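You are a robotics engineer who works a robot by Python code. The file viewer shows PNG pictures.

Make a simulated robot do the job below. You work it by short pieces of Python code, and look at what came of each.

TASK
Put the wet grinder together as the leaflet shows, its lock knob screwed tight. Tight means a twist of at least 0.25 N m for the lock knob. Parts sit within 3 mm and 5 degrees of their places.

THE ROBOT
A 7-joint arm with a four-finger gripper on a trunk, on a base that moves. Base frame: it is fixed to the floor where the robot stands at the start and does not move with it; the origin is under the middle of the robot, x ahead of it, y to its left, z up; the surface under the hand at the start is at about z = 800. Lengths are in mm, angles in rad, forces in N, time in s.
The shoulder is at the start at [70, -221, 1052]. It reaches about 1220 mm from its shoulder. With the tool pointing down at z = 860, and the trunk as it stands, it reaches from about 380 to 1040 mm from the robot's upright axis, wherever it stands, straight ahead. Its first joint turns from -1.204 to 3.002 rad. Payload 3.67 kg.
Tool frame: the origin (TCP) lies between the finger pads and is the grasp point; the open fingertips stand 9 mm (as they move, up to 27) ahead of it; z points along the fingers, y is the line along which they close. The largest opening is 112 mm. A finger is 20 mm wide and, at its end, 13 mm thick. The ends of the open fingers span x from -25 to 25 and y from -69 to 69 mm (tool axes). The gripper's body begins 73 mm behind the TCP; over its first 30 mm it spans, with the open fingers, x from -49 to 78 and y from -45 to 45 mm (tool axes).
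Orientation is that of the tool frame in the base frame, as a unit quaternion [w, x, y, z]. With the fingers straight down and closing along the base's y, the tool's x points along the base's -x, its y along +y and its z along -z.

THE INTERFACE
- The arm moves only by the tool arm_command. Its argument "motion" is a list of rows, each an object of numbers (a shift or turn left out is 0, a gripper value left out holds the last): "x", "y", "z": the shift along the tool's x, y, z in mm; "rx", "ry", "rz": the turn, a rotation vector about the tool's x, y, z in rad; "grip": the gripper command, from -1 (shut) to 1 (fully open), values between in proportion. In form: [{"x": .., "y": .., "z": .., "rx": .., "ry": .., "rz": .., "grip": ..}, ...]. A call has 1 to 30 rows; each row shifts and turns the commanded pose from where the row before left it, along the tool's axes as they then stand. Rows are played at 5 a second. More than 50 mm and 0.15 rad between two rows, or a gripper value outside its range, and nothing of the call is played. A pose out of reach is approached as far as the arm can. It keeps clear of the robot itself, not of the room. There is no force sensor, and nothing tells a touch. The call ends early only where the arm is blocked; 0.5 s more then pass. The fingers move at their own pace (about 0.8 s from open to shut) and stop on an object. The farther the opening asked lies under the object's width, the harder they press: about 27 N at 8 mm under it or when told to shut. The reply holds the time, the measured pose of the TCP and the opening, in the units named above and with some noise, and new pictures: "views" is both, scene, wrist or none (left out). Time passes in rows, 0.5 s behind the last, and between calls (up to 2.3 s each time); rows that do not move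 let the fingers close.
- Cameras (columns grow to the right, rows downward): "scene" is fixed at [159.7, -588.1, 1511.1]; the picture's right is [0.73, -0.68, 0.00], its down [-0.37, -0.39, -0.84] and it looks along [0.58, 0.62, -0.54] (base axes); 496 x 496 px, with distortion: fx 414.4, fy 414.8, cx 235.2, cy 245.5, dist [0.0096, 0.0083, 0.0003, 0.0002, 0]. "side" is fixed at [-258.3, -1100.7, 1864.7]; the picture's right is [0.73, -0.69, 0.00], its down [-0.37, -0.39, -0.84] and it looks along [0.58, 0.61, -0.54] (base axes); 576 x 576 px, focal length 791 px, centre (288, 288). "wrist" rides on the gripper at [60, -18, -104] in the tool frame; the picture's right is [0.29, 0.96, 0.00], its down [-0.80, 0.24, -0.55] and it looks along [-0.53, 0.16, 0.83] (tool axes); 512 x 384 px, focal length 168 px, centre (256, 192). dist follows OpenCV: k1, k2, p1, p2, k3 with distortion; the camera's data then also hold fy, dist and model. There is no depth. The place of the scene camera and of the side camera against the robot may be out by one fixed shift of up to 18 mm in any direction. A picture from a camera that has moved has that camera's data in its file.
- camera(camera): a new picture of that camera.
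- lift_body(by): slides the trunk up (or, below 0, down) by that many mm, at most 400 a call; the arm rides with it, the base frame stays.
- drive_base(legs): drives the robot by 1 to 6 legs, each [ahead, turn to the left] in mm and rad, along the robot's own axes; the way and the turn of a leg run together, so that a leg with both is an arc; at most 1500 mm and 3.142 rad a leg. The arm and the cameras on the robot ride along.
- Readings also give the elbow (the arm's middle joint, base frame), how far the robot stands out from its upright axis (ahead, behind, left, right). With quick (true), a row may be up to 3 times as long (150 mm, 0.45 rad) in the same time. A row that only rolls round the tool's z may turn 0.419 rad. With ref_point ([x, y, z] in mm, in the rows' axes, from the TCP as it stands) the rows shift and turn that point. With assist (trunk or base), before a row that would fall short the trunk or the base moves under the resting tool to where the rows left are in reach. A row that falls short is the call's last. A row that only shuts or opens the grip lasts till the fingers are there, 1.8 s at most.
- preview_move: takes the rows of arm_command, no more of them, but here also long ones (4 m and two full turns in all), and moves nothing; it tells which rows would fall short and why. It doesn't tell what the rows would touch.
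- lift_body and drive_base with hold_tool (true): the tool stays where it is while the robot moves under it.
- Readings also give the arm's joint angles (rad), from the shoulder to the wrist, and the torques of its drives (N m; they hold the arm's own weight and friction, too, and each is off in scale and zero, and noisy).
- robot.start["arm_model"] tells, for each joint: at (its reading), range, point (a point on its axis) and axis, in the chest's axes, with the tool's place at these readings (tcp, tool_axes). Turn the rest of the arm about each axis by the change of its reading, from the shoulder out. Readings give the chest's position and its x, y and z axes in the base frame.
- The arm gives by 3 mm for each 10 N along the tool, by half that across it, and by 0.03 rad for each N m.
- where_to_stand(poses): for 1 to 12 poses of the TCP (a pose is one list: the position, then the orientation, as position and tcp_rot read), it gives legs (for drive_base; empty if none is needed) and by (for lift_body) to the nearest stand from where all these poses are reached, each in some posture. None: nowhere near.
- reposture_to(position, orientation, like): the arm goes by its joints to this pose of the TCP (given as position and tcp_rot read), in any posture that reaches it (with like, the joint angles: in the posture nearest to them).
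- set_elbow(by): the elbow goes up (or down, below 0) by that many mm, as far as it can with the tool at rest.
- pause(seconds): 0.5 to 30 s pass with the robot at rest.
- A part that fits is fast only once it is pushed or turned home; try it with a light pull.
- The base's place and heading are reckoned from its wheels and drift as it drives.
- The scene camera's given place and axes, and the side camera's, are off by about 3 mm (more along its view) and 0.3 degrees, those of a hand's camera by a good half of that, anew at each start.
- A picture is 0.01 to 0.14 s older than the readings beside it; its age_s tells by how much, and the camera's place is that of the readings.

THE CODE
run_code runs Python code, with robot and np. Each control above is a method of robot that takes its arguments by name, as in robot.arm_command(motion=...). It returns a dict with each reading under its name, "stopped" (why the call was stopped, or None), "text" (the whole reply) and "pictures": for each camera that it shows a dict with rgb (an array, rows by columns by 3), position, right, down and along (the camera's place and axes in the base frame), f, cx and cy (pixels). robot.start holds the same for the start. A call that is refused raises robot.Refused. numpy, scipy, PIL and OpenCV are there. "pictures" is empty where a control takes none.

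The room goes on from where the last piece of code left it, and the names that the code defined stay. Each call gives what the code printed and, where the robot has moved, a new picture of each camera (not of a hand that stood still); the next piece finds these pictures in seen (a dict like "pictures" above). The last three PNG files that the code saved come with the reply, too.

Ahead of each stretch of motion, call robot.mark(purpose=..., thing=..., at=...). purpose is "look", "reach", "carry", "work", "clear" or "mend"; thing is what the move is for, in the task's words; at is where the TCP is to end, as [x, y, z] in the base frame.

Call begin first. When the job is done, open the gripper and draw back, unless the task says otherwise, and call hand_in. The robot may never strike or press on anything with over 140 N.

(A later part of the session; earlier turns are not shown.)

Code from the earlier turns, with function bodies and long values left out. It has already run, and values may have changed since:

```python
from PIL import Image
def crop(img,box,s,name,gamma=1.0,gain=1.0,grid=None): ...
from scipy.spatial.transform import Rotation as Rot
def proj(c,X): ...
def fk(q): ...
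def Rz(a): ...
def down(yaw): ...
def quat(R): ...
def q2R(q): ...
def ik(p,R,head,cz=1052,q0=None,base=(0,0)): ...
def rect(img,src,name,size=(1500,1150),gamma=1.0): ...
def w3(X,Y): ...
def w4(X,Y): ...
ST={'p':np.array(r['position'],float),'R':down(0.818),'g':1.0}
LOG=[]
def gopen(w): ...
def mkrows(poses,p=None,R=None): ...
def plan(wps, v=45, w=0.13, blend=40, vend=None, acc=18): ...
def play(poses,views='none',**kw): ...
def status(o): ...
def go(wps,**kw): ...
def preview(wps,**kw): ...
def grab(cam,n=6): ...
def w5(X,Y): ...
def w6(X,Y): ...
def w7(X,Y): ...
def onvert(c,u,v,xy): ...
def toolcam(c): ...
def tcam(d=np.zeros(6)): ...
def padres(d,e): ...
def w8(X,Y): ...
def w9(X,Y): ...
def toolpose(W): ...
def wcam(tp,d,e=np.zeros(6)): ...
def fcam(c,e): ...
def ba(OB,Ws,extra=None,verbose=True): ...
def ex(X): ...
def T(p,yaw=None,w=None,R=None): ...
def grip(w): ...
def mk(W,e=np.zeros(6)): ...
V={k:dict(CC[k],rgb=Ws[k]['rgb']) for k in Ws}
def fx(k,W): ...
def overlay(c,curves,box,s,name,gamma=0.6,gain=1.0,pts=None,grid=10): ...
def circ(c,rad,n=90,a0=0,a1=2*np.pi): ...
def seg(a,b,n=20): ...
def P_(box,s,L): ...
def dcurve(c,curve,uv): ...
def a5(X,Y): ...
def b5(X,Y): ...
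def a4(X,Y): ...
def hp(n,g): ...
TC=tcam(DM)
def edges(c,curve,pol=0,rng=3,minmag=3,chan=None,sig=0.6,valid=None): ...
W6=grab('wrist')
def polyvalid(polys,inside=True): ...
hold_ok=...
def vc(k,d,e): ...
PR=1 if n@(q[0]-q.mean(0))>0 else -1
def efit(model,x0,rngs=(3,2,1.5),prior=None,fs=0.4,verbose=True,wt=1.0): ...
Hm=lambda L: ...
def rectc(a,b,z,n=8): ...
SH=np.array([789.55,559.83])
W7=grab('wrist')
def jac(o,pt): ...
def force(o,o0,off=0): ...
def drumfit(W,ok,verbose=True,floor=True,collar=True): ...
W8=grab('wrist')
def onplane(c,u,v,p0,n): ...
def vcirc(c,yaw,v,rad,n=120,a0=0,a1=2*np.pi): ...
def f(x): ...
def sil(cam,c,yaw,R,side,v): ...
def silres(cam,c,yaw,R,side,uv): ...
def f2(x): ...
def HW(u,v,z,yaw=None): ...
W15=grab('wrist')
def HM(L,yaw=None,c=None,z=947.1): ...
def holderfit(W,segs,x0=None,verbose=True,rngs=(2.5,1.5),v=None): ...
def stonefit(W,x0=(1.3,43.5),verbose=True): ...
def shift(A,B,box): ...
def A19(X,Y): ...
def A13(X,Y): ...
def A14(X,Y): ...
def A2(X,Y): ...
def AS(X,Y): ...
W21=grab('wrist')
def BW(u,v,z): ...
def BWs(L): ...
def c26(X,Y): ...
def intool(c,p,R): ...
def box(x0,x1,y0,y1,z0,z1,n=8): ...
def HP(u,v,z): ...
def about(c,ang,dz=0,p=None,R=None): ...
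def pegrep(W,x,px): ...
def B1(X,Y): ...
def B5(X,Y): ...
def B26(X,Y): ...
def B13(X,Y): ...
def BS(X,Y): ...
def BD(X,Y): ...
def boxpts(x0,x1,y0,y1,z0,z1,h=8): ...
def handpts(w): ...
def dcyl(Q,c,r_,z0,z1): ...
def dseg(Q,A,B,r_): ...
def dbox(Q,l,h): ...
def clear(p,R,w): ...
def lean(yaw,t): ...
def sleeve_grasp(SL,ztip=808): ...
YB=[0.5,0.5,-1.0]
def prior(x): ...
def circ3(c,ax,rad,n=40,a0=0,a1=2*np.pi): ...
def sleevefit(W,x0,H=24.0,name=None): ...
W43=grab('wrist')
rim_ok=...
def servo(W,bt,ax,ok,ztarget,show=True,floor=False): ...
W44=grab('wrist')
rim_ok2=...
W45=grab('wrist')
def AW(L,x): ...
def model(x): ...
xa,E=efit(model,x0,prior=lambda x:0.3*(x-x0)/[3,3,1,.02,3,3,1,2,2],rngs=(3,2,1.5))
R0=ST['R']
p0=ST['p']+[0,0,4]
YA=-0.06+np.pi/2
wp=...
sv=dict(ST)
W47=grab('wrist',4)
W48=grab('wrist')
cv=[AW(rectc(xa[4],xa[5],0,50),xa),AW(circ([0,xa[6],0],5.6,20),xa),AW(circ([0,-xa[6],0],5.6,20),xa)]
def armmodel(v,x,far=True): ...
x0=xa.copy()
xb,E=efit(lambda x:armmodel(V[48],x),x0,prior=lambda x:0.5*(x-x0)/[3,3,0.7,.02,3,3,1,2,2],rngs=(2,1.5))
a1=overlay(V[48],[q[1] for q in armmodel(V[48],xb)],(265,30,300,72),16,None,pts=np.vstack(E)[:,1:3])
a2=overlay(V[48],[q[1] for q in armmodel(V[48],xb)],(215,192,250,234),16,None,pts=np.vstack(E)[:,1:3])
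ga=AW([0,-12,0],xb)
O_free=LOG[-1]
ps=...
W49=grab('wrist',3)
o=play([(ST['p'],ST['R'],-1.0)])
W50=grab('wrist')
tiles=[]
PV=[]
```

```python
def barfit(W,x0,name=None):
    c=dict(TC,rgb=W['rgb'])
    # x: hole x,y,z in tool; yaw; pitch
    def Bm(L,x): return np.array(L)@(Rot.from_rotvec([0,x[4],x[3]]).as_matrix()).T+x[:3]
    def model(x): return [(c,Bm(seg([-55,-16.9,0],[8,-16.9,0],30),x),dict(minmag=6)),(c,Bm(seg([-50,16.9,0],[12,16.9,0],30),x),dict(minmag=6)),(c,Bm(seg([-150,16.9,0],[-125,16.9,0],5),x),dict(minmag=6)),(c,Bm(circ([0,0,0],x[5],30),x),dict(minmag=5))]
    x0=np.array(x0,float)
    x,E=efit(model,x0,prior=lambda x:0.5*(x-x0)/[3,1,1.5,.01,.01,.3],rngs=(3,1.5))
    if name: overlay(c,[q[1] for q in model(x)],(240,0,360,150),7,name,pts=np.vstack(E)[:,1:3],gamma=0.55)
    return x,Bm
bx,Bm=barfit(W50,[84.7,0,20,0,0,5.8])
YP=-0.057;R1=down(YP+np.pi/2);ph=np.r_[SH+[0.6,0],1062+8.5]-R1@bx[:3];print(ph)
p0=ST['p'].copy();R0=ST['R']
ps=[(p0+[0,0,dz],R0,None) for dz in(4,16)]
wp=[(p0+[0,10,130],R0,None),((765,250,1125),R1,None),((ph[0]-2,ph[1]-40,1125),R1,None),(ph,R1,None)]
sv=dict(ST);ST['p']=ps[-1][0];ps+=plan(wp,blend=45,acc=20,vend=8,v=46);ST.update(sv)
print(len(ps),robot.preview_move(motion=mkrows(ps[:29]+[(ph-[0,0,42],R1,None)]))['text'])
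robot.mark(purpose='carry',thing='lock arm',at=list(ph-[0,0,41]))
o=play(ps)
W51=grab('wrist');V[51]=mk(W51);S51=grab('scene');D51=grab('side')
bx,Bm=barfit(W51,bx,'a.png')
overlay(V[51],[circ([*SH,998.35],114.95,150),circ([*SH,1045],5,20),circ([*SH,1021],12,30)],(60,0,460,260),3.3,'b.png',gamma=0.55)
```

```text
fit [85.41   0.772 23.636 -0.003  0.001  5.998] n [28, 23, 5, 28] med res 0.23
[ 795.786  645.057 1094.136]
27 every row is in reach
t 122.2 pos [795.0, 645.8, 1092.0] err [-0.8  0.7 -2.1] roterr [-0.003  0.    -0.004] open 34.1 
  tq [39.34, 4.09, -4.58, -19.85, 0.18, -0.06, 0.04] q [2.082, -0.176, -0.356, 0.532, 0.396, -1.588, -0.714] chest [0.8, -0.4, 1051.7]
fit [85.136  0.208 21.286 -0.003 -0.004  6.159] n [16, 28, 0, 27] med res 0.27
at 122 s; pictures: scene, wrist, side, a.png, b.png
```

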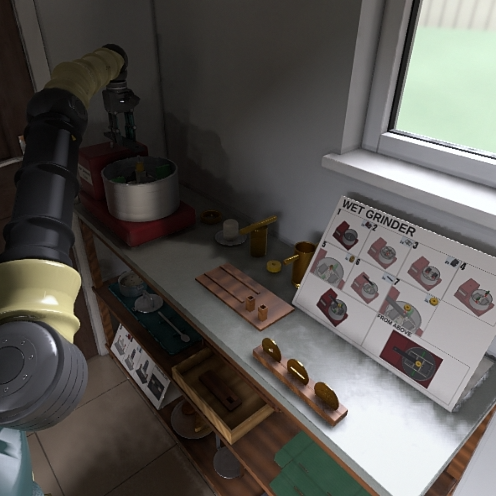

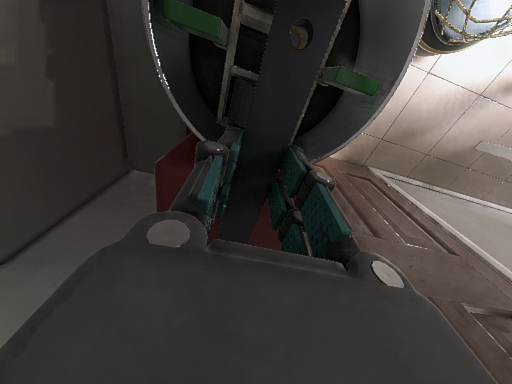

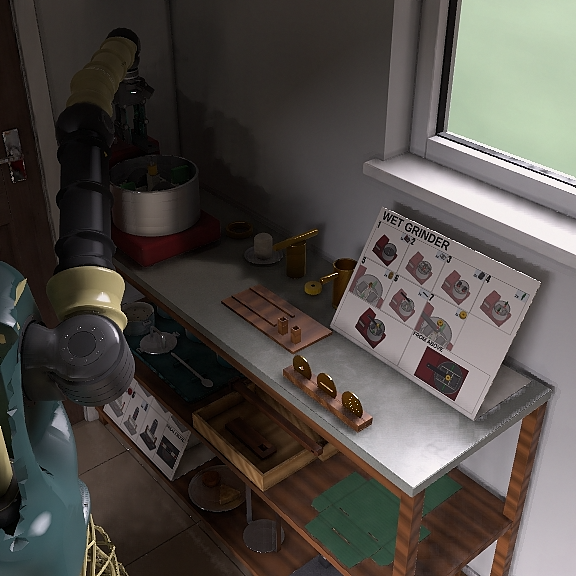

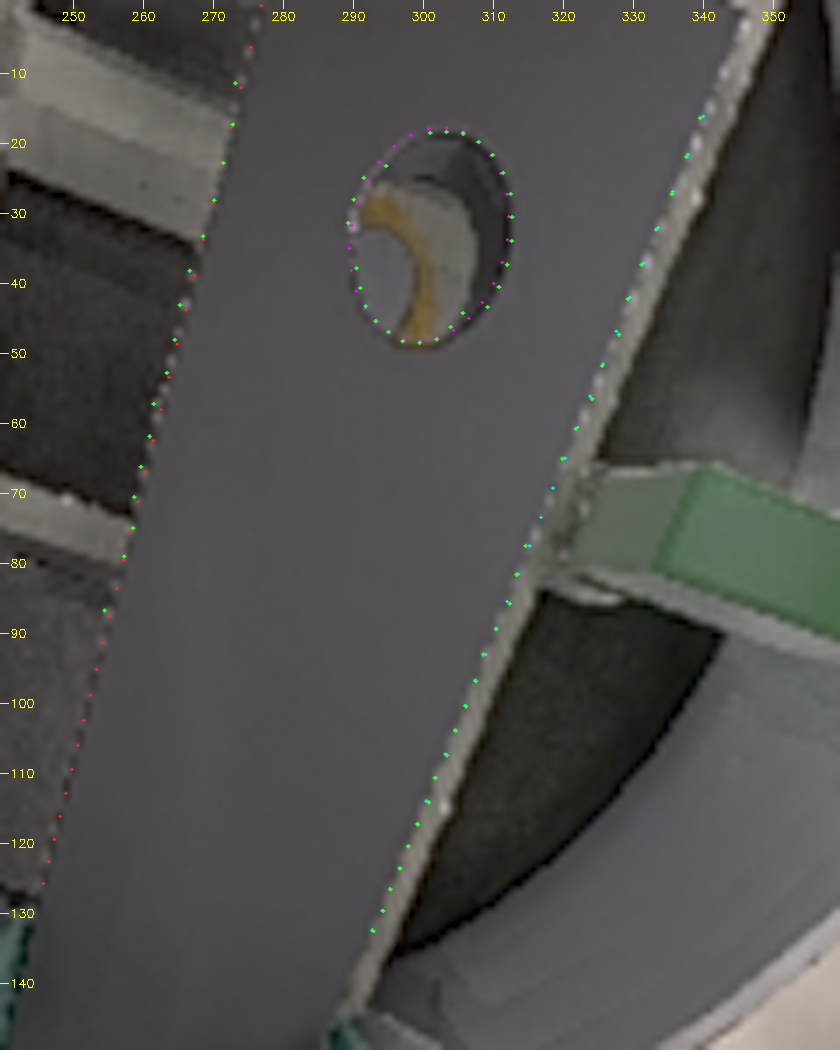

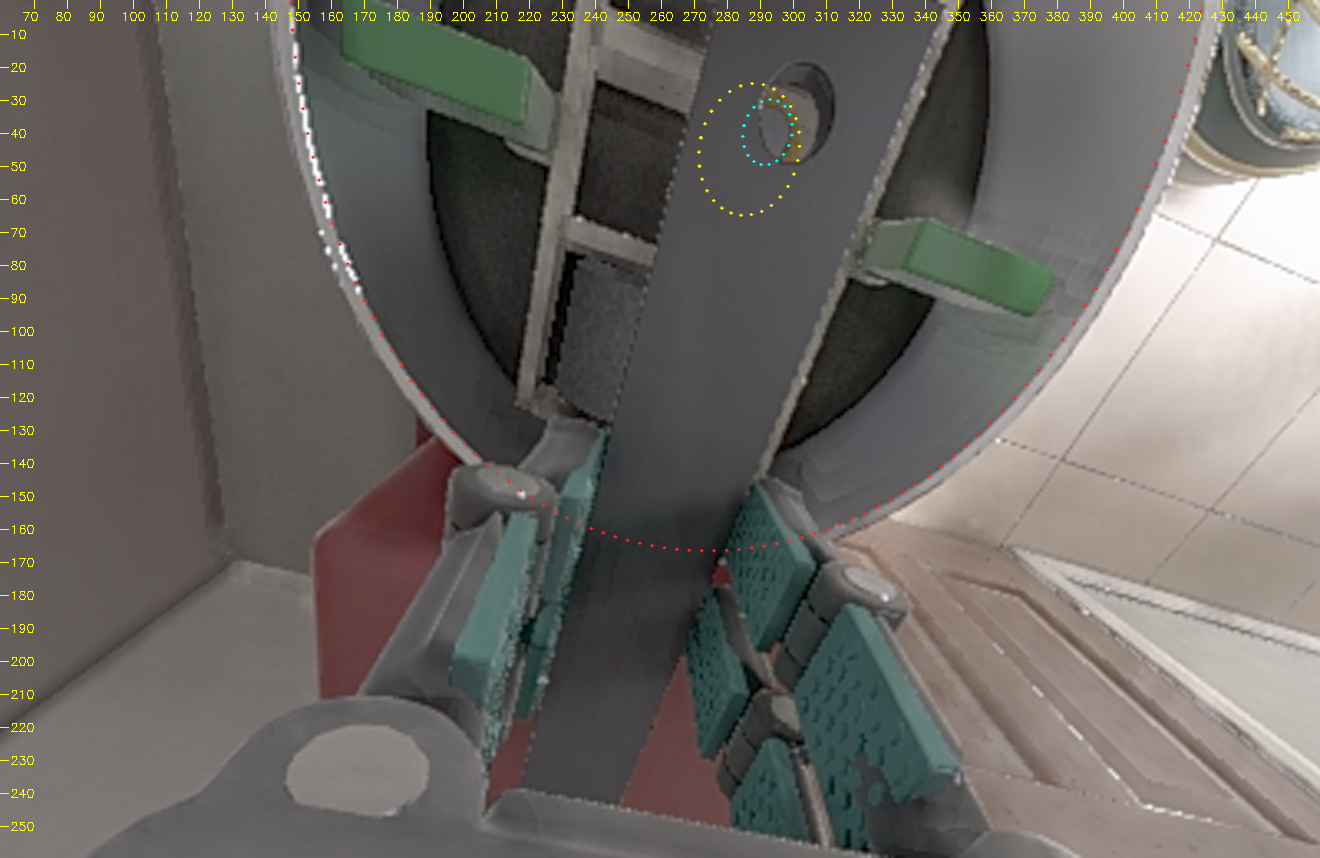

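```python
bar_ok=polyvalid([[(178,105),(190,100),(208,135),(196,138)],[(318,150),(395,75),(415,5),(440,5),(400,120),(322,170)],[(135,5),(160,5),(160,15),(180,100),(165,100)]])
p,R,v=drumfit(W51,bar_ok,collar=False,floor=False)
def tipfit(W,v,a0,a1,rad=4.7,z=1045.3):
    def model(x): return [(v,circ([x[0],x[1],z],rad,14,a0,a1),dict(chan=YB,pol=PR,minmag=3))]
    x,E=efit(model,SH,prior=lambda x:0.2*(x-SH),rngs=(2.5,1.5));return x,E,model
xt,E,m=tipfit(W51,v,2.2,4.6)
overlay(v,[m(xt)[0][1],p+Bm(circ([0,0,0],5.9,30),bx)@R.T,p+Bm(circ([0,0,8],5.6,30),bx)@R.T],(280,10,322,55),20,'a.png',pts=E[0][:,1:3],gamma=0.55,gain=1.3)
hb=p+R@(bx[:3]+[0,0,8]);print('hole bottom',hb,'tip',xt,'far hole',p+R@Bm([-190,0,8],bx))
```

```text
fit [ 0.657 -0.146 -0.13   0.    -0.     0.   ] n [73] med res 0.11
tool [ 795.146  645.915 1092.023] [-0.001  0.002  1.511]
fit [790.285 560.457] n [12] med res 0.06
hole bottom [ 789.824  560.872 1062.952] tip [790.285 560.457] far hole [ 800.625  750.595 1063.182]
at 122 s; pictures: a.png
```

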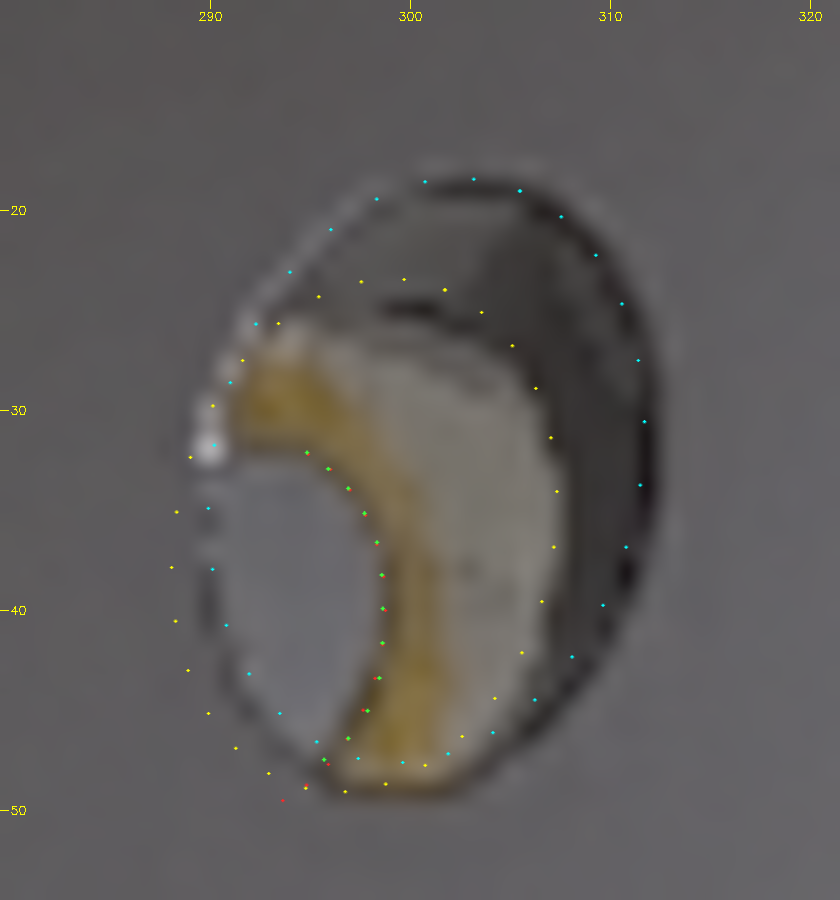

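```python
O_free=LOG[-1]
p0=ST['p']+[0.45,-0.8,0];R0=ST['R']
o=play([(p0+[0,0,-dz],R0,None) for dz in (3,8,12,14.5)]);force(o,O_free,25)
W52=grab('wrist');V[52]=mk(W52)
bar_ok=polyvalid([[(160,105),(185,100),(200,140),(192,150)],[(325,160),(405,75),(425,5),(460,5),(420,130),(330,182)]])
p,R,v=drumfit(W52,bar_ok,collar=False,floor=False)
xt,E,m=tipfit(W52,v,2.2,5.2)
bx2=bx.copy();bx2[0]=84.7
overlay(v,[m(xt)[0][1],p+Bm(circ([0,0,0],5.9,30),bx2)@R.T,p+Bm(circ([0,0,8],5.6,30),bx2)@R.T],(280,10,322,55),20,'a.png',pts=E[0][:,1:3],gamma=0.55,gain=1.3)
hb=p+R@(bx2[:3]+[0,0,8]);print('hole bottom',hb,'tip',xt,'far hole',p+R@Bm([-190,0,8],bx2))
overlay(v,[circ([*SH,998.35],114.95,150)],(60,0,460,260),2.5,'b.png',gamma=0.55)
```

```text
t 123.3 pos [795.3, 643.1, 1079.4] err [-0.9 -1.2 -0.2] roterr [-0.001  0.002 -0.004] open 34.1 
  tq [38.64, 4.1, -5.05, -19.08, -0.1, -0.01, 0.0] q [2.089, -0.183, -0.353, 0.578, 0.396, -1.553, -0.724] chest [0.6, -0.6, 1051.7]
force on tool [-0.9  0.6  1. ] dtau [-0.7   0.01 -0.47  0.77 -0.28  0.05 -0.04] res [ 0.2  -0.86 -0.06  0.18 -0.01  0.   -0.04]
fit [ 0.683  1.402 -0.82   0.001 -0.     0.   ] n [52] med res 0.11
tool [ 795.186  645.127 1078.178] [0.001 0.002 1.511]
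fit [790.261 560.483] n [13] med res 0.13
hole bottom [ 789.875  560.573 1048.951] tip [790.261 560.483] far hole [ 800.671  750.295 1049.528]
at 123 s; pictures: scene, wrist, side, a.png, b.png
```

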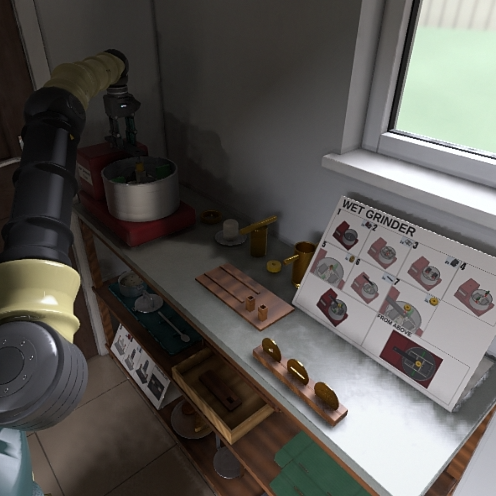

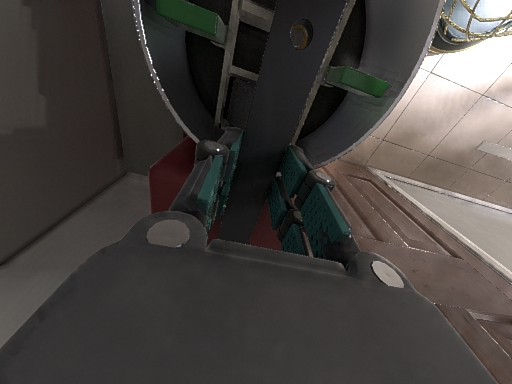

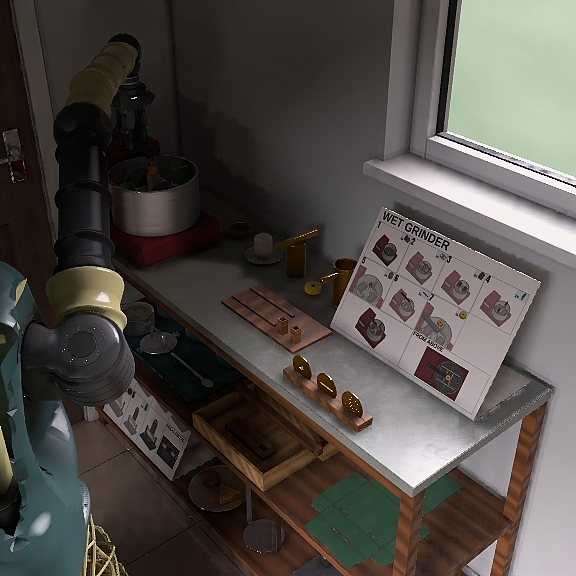

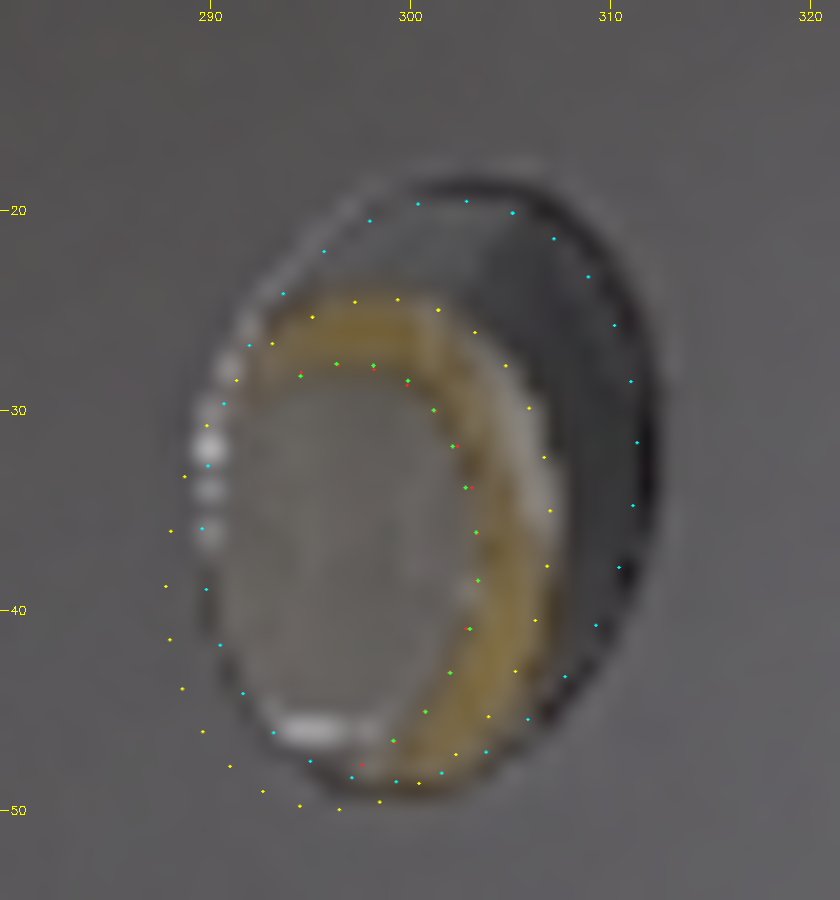

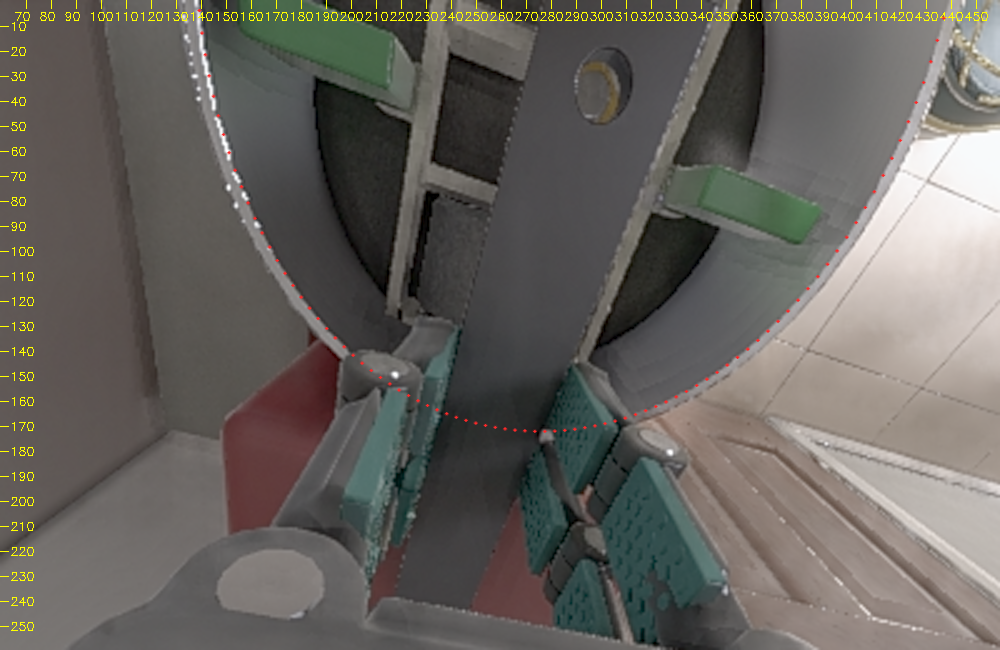

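```python
print(ST)
print({k:v for k,v in LOG[-1].items() if k not in ('pictures',)})
from PIL import Image
Wn=grab('wrist',3)
Image.fromarray(np.clip(Wn['rgb'],0,255).astype(np.uint8)).resize((1024,768),Image.LANCZOS).save('w.png')
```

```text
{'p': array([ 796.236,  644.257, 1079.636]), 'R': array([[-0.057, -0.998,  0.   ],
       [-0.998,  0.057,  0.   ],
       [-0.   ,  0.   , -1.   ]]), 'g': -1.0}
{'stopped': None, 'text': "clock: 123.3\nposition: [795.3, 643.1, 1079.4]\ntcp_rot: [-0.001, -0.685, 0.728, 0.0]\nopening: 34.1\njoint angles: [2.089, -0.183, -0.353, 0.578, 0.396, -1.553, -0.724]\njoint torques: [38.64, 4.1, -5.05, -19.08, -0.1, -0.01, 0.0]\nelbow: [464.8, 294.5, 1277.3]\njoints allow a turn about the tool's z of: [3.84, -2.443]\ntrunk travel left (down, up): [-500.0, 340.0]\nrobot x, y, heading: [2.7, -1.1, 0.818]\nstands out: [1062.0, 280.0, 300.0, 300.0]\nchest position: [0.6, -0.6, 1051.7]\nchest axes: [[0.6832, 0.7302, -0.0003], [-0.7302, 0.6832, 0.0002], [0.0003, 0.0, 1.0]]", 'clock': 123.3, 'position': [795.3, 643.1, 1079.4], 'tcp_rot': [-0.001, -0.685, 0.728, 0.0], 'opening': 34.1, 'joint angles': [2.089, -0.183, -0.353, 0.578, 0.396, -1.553, -0.724], 'joint torques': [38.64, 4.1, -5.05, -19.08, -0.1, -0.01, 0.0], 'elbow': [464.8, 294.5, 1277.3], "joints allow a turn about the tool's z of": [3.84, -2.443], 'trunk travel left (down, up)': [-500.0, 340.0], 'robot x, y, heading': [2.7, -1.1, 0.818], 'stands out': [1062.0, 280.0, 300.0, 300.0], 'chest position': [0.6, -0.6, 1051.7], 'chest axes': [[0.6832, 0.7302, -0.0003], [-0.7302, 0.6832, 0.0002], [0.0003, 0.0, 1.0]]}
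at 123 s; pictures: w.png
```

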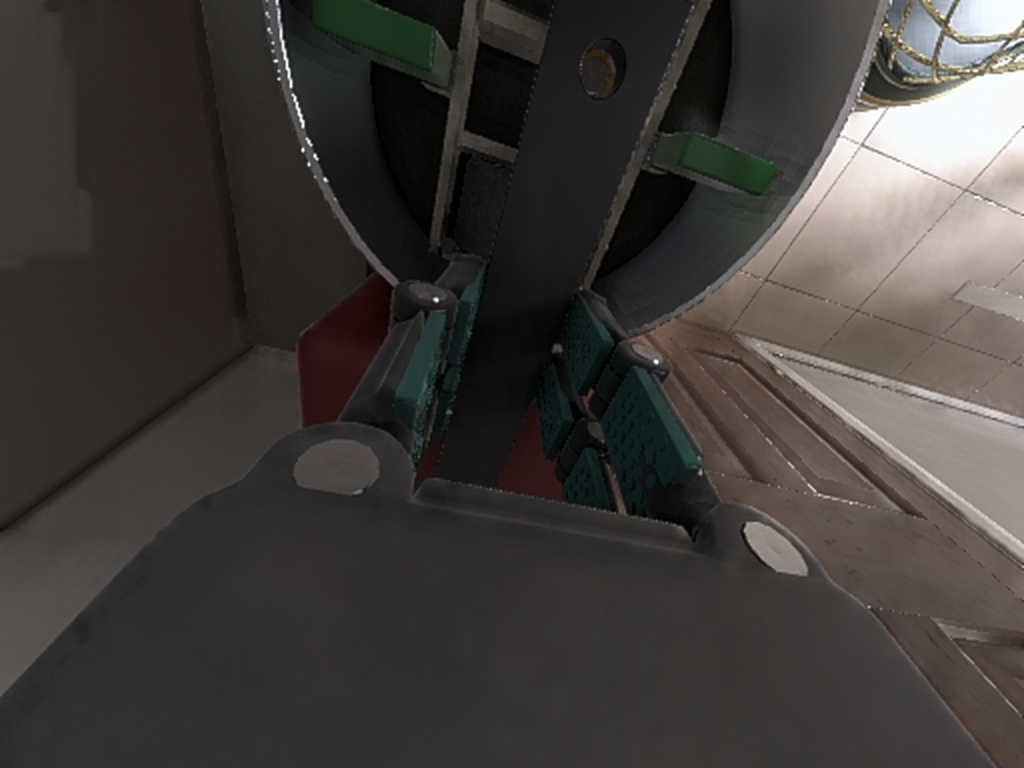

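```python
O_free=LOG[-1]
robot.mark(purpose='carry',thing='lock arm',at=[795.6,645.0,1050])
p0=ST['p'].copy()
poses=[(p0+[0.35,0,-1.5],ST['R'],None),(p0+[0.35,0,-3.5],ST['R'],None),(p0+[0.35,0,-6],ST['R'],None),(p0+[0.35,0,-8.5],ST['R'],None),(p0+[0.35,0,-11],ST['R'],None),(p0+[0.35,0,-13.5],ST['R'],None),(p0+[0.35,0,-16],ST['R'],None)]
o=play(poses)
force(o,O_free,25)
W53=grab('wrist',3)
Image.fromarray(np.clip(W53['rgb'],0,255).astype(np.uint8)).resize((1024,768),Image.LANCZOS).save('w.png')
print(toolpose(W53))
```

```text
t 125.0 pos [796.2, 644.5, 1063.0] err [-0.4  0.2 -0.6] roterr [-0.001  0.004  0.002] open 34.1 
  tq [39.12, 4.59, -5.81, -20.27, -0.33, -0.05, 0.13] q [2.087, -0.187, -0.347, 0.607, 0.394, -1.524, -0.735] chest [0.6, -0.5, 1051.7]
force on tool [-0.5  0.7 -1.3] dtau [ 0.48  0.49 -0.76 -1.19 -0.23 -0.04  0.13] res [-0.79 -0.29 -0.2  -0.79 -0.01 -0.01  0.13]
(array([ 795.107,  645.202, 1062.87 ]), array([[-0.055, -0.998, -0.003],
       [-0.999,  0.055, -0.001],
       [ 0.001,  0.003, -1.   ]]))
at 125 s; pictures: scene, wrist, side, w.png
```

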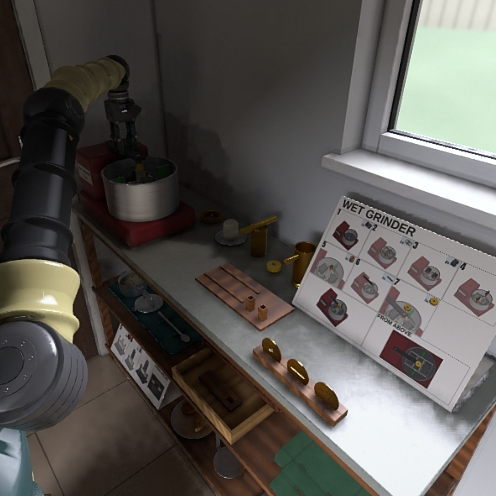

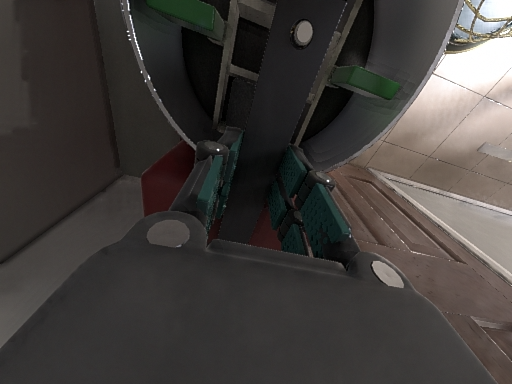

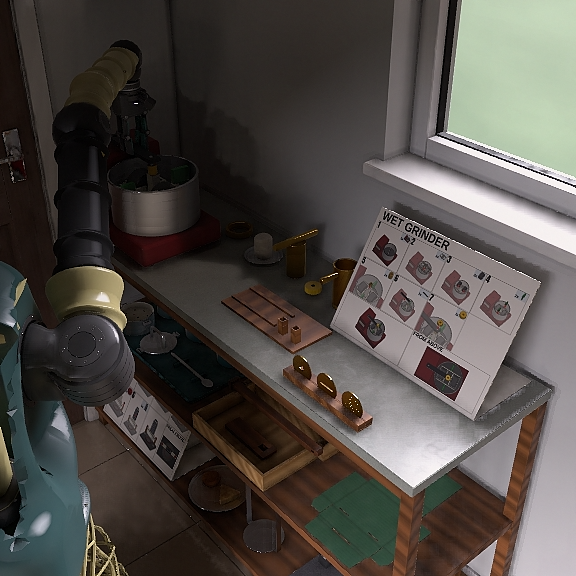

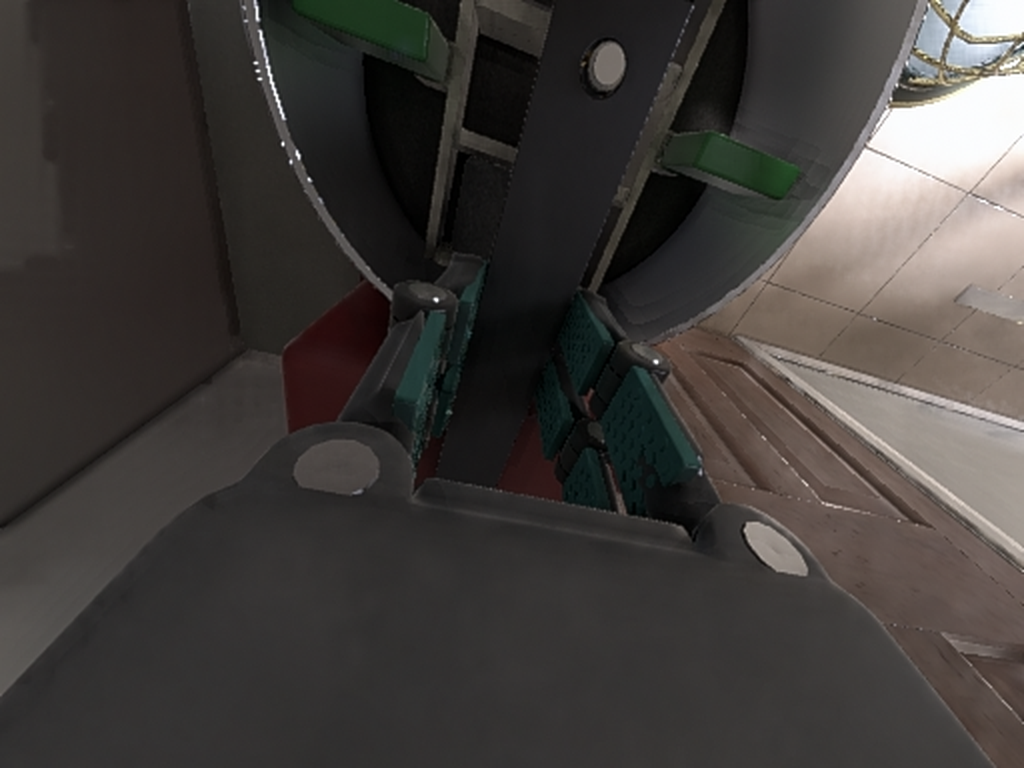

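```python
p0=ST['p'].copy()
poses=[(p0+[0,0,-dz],ST['R'],None) for dz in (2.5,5,7.5,10,12,13.5,14.5)]
o=play(poses)
force(o,O_free,25)
W54=grab('wrist',3)
Image.fromarray(np.clip(W54['rgb'],0,255).astype(np.uint8)).resize((1024,768),Image.LANCZOS).save('w.png')
print(toolpose(W54))
```

```text
t 126.6 pos [796.0, 645.1, 1052.5] err [-0.6  0.8  3.4] roterr [-0.001  0.002  0.   ] open 34.1 
  tq [34.62, 3.34, -4.81, -15.33, 0.07, 0.0, 0.03] q [2.082, -0.201, -0.377, 0.634, 0.426, -1.501, -0.747] chest [-0.2, -0.7, 1053.3]
force on tool [ 0.4 -0.5  5.5] dtau [-4.02 -0.76  0.24  3.75  0.17  0.01  0.03] res [ 1.19 -0.05 -0.71  1.46  0.03  0.01  0.03]
(array([ 794.879,  645.469, 1052.354]), array([[-0.056, -0.998, -0.001],
       [-0.998,  0.056, -0.001],
       [ 0.001,  0.001, -1.   ]]))
at 127 s; pictures: scene, wrist, side, w.png
```

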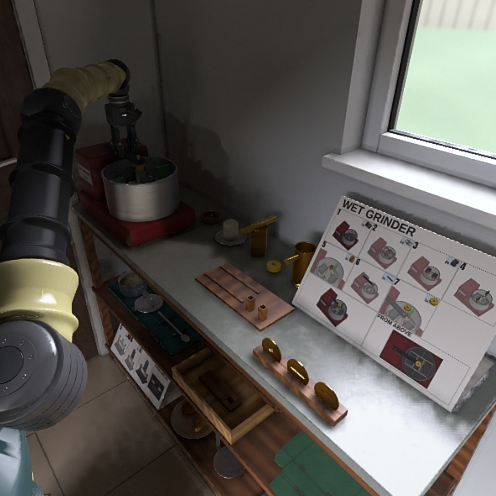

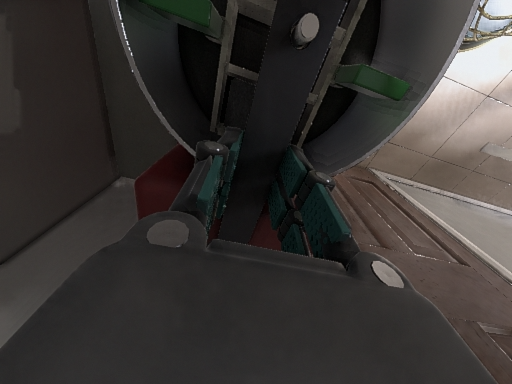

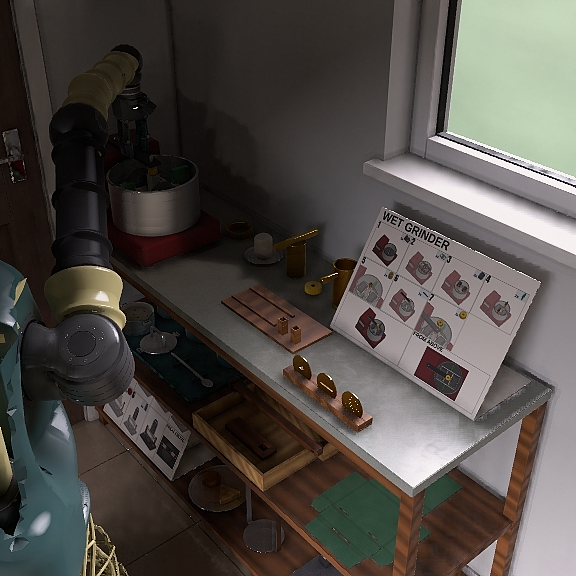

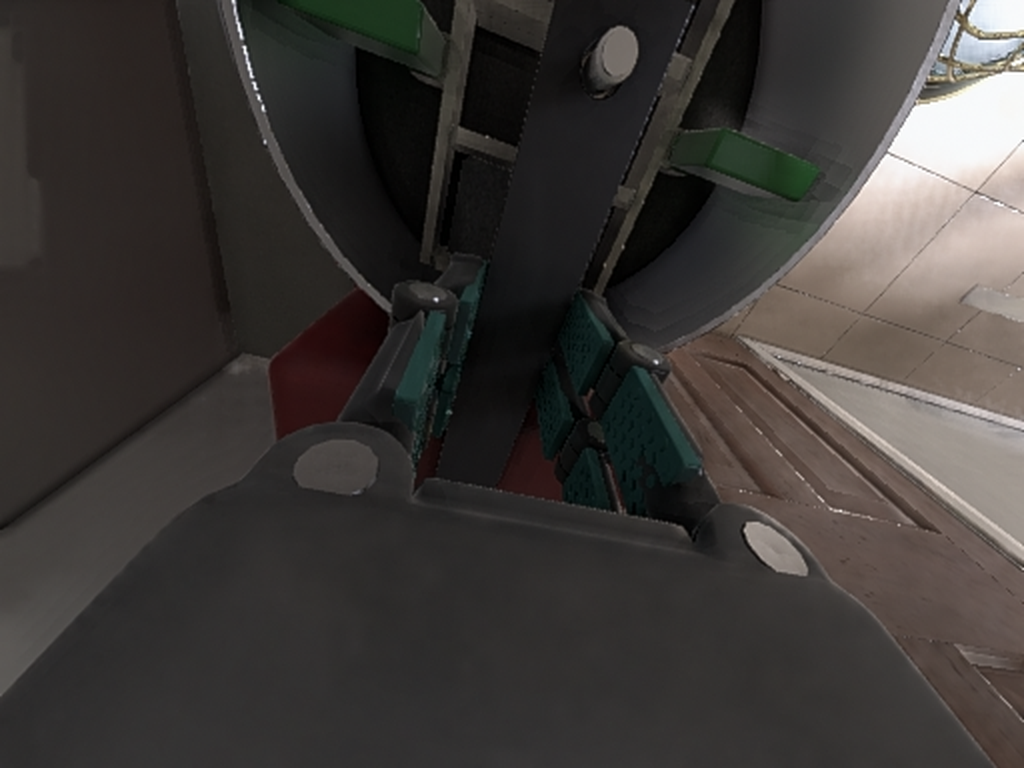

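```python
S=fx('S',grab('scene',10));D=fx('D',grab('side',10))
p,R=toolpose(W54)
print(shift(W53,W54,[255,100,290,160]))
pin=np.array([[801,749.5,z] for z in (1021,1031,1039.5)])
print(proj(S,pin),proj(D,pin))
a=crop(S['rgb'],[85,115,175,195],10,'s.png',0.55,2.0,10)
b=crop(D['rgb'],[95,110,185,200],10,'d.png',0.55,2.5,10)
crop(W54['rgb'],[270,0,340,70],12,'w.png',0.7,1.3,10);
```

```text
[ 0.011 -0.017  0.594]
[[112.87  147.803]
 [112.409 145.019]
 [112.015 142.636]] [[116.514 142.872]
 [116.097 139.49 ]
 [115.741 136.602]]
at 127 s; pictures: s.png, d.png, w.png
```

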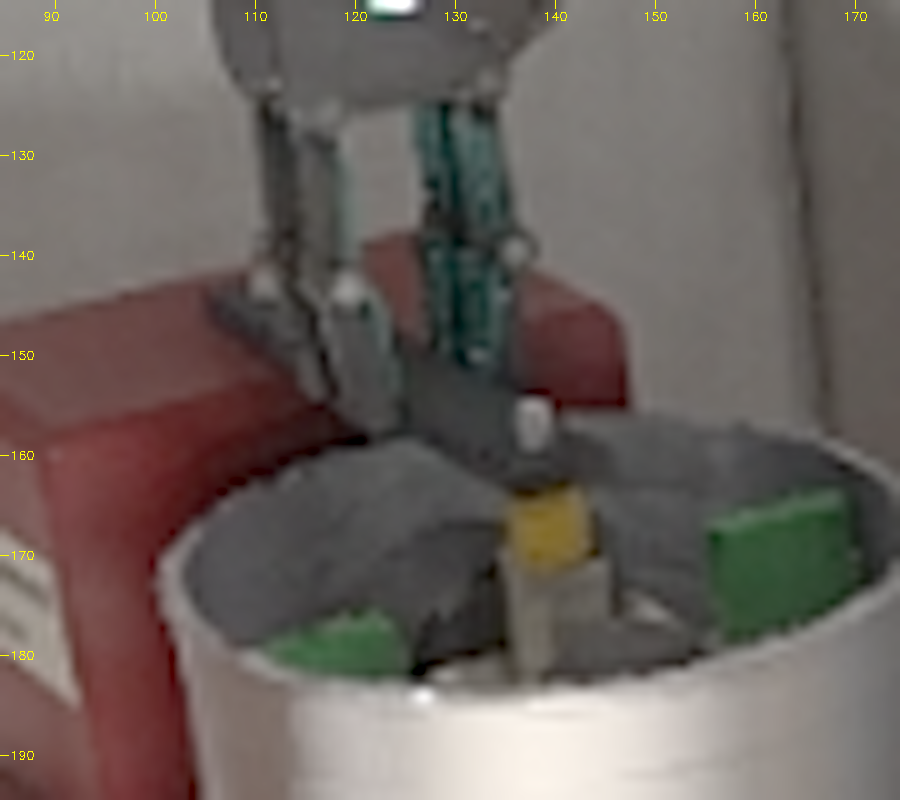

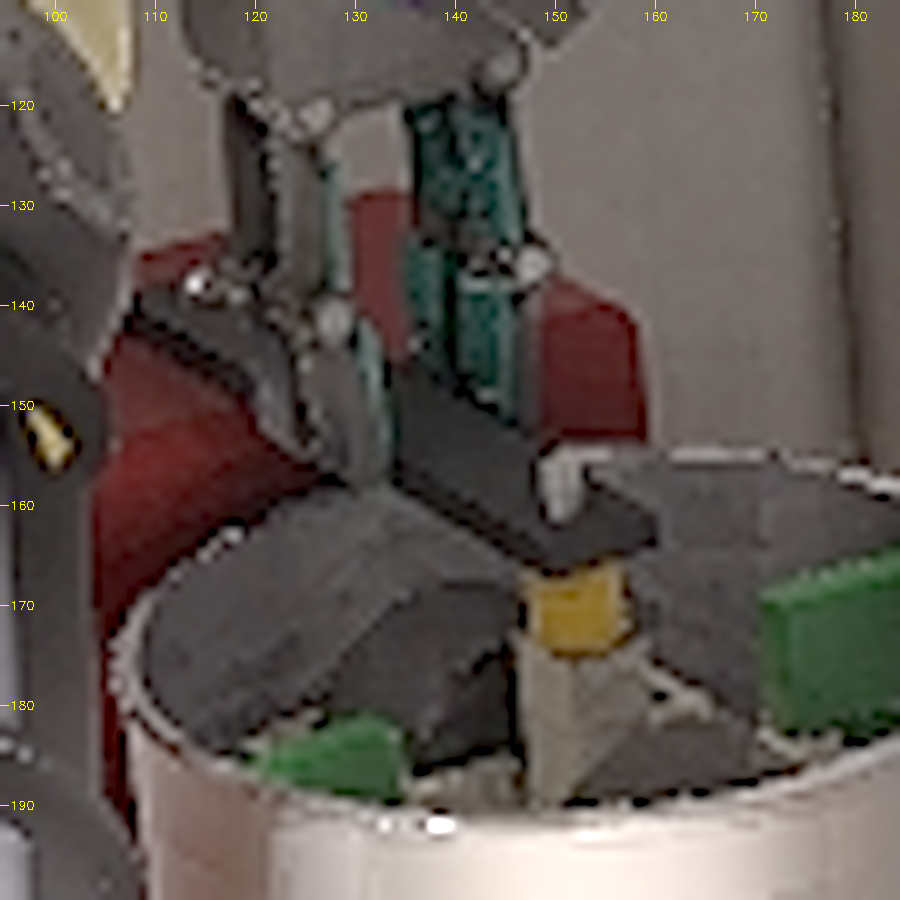

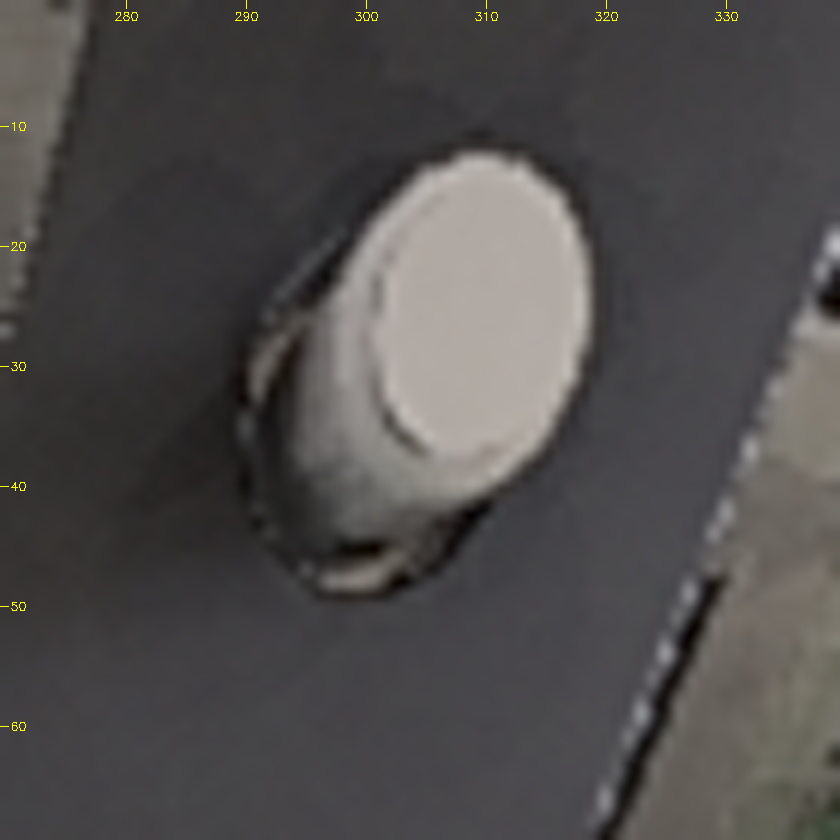

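```python
print([k for k in V.keys()])
crop(S['rgb'],[370,275,470,400],8,'s.png',1.0,1.0,None)
crop(D['rgb'],[400,295,500,420],8,'d.png',0.8,1.2,None)
# best earlier wrist views of the knob
for k,cm in V.items():
    try:
        q=np.array([907.2,71,818.7]);dd=(q-cm['position'])
        uv=proj(cm,q[None])[0]
        if dd@cm['along']>0 and 0<uv[0]<512 and 0<uv[1]<384: print(k,np.linalg.norm(dd).round(0),uv.round(0),cm['position'].round(0))
    except Exception as e: print(k,e)
```

```text
[0, 1, 2, 3, 4, 'S', 'D', 5, 6, 7, 13, 14, 15, 16, 17, 19, 20, 21, 22, 24, 25, 26, 27, 28, 29, 30, 31, 33, 34, 35, 36, 37, 38, 40, 41, 42, 43, 44, 45, 46, 48, 50, 51, 52]
0 724.0 [340. 213.] [ 592. -359. 1308.]
1 559.0 [145.  81.] [ 666.  188. 1309.]
2 508.0 [155. 177.] [ 667.  301. 1203.]
3 407.0 [113. 215.] [ 668.  302. 1053.]
4 372.0 [ 78. 242.] [673. 307. 984.]
S 1212.0 [274. 264.] [ 149. -578. 1507.]
D 1963.0 [313. 285.] [ -273. -1099.  1863.]
5 698.0 [ 62. 110.] [ 733.  547. 1298.]
6 658.0 [ 35. 112.] [ 732.  546. 1239.]
7 644.0 [ 27. 114.] [ 730.  544. 1218.]
13 314.0 [199. 202.] [ 708.  127. 1056.]
14 272.0 [187. 225.] [709. 128. 996.]
19 311.0 [247. 215.] [ 704.   38. 1051.]
20 274.0 [246. 238.] [702.  38. 997.]
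21 570.0 [ 32. 131.] [ 724.  486. 1164.]
24 338.0 [278. 230.] [ 679.  -28. 1048.]
25 304.0 [281. 256.] [679. -27. 994.]
26 377.0 [274. 212.] [ 680.  -26. 1104.]
33 355.0 [298. 237.] [ 676.  -71. 1047.]
34 323.0 [306. 260.] [677. -72. 993.]
40 182.0 [274.  42.] [ 890.   74. 1000.]
43 642.0 [26. 88.] [ 708.  546. 1202.]
44 626.0 [ 2. 94.] [ 715.  545. 1180.]
45 619.0 [  0. 100.] [ 715.  545. 1167.]
48 468.0 [124. 287.] [ 729. -325.  993.]
50 447.0 [101. 323.] [ 730. -323.  933.]
at 127 s; pictures: s.png, d.png
```

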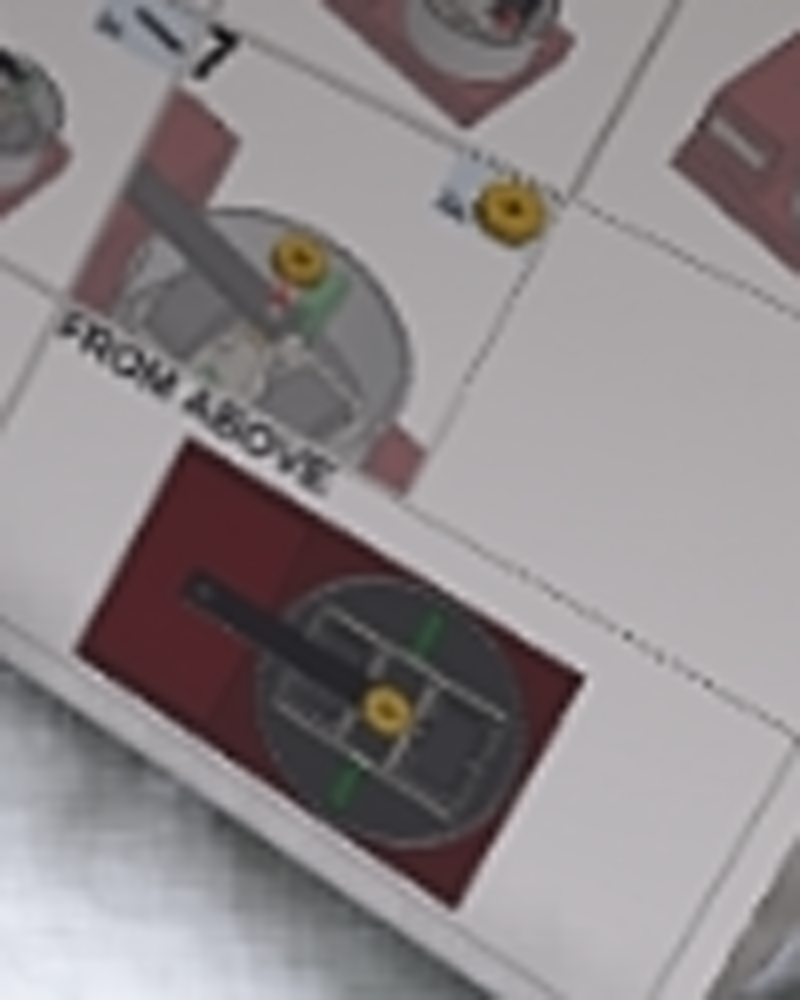

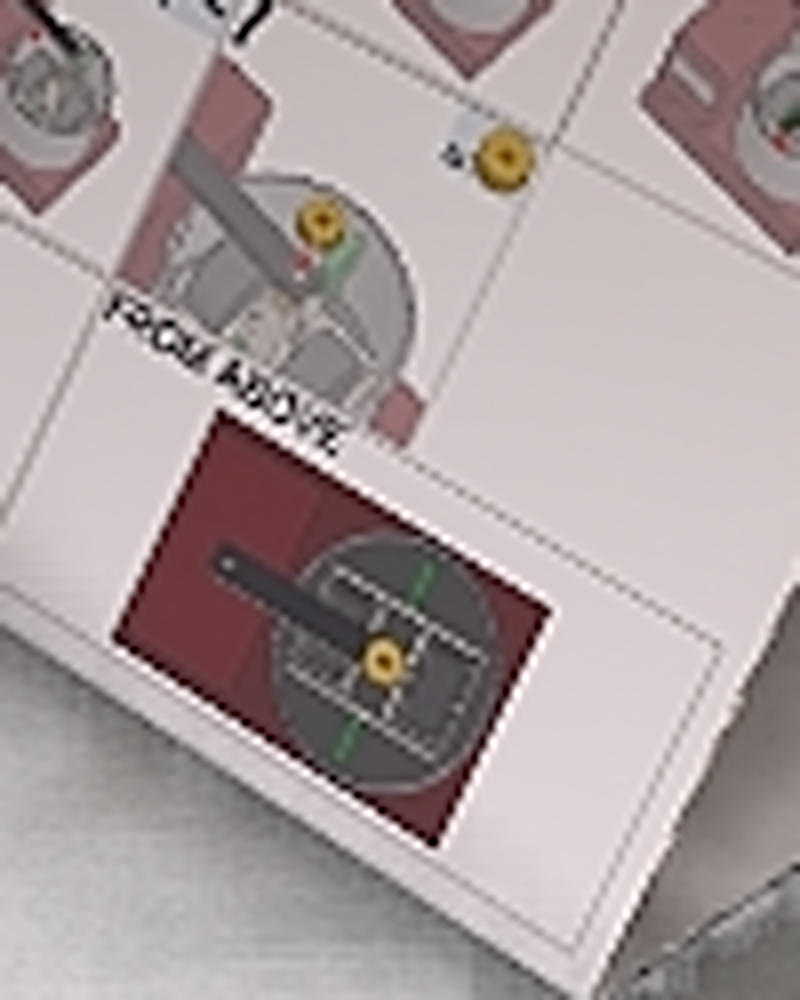

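```python
crop(V[40]['rgb'],[234,2,314,82],12,'w.png',0.8,1.2,10)
crop(V[14]['rgb'],[157,195,217,255],14,'s.png',0.8,1.2,10)
crop(V[40]['rgb'],[0,0,512,384],2,'d.png',0.7,1.2,None)
for yaw in (-0.4,-0.2,0,0.2,0.4,0.6):
    print(yaw,{k:round(float(v_),0) for k,v_ in clear(np.array([907.2,71,830.]),down(yaw),58).items()})
```

```text
-0.4 {'wall': 75.0, 'sill': 68.0, 'cyl': 5.0, 'h1': 27.0, 'pl': 18.0, 'h2': 26.0, 'leaf': 82.0, 'knob': 5.0, 'table': 4.0}
-0.2 {'wall': 81.0, 'sill': 68.0, 'cyl': 7.0, 'h1': 31.0, 'pl': 18.0, 'h2': 30.0, 'leaf': 90.0, 'knob': 5.0, 'table': 4.0}
0 {'wall': 85.0, 'sill': 68.0, 'cyl': 11.0, 'h1': 32.0, 'pl': 14.0, 'h2': 32.0, 'leaf': 87.0, 'knob': 5.0, 'table': 4.0}
0.2 {'wall': 78.0, 'sill': 68.0, 'cyl': 12.0, 'h1': 29.0, 'pl': 12.0, 'h2': 28.0, 'leaf': 83.0, 'knob': 5.0, 'table': 4.0}
0.4 {'wall': 73.0, 'sill': 68.0, 'cyl': 8.0, 'h1': 19.0, 'pl': 12.0, 'h2': 23.0, 'leaf': 78.0, 'knob': 5.0, 'table': 4.0}
0.6 {'wall': 70.0, 'sill': 68.0, 'cyl': 5.0, 'h1': 10.0, 'pl': 12.0, 'h2': 19.0, 'leaf': 66.0, 'knob': 5.0, 'table': 4.0}
at 127 s; pictures: w.png, s.png, d.png
```

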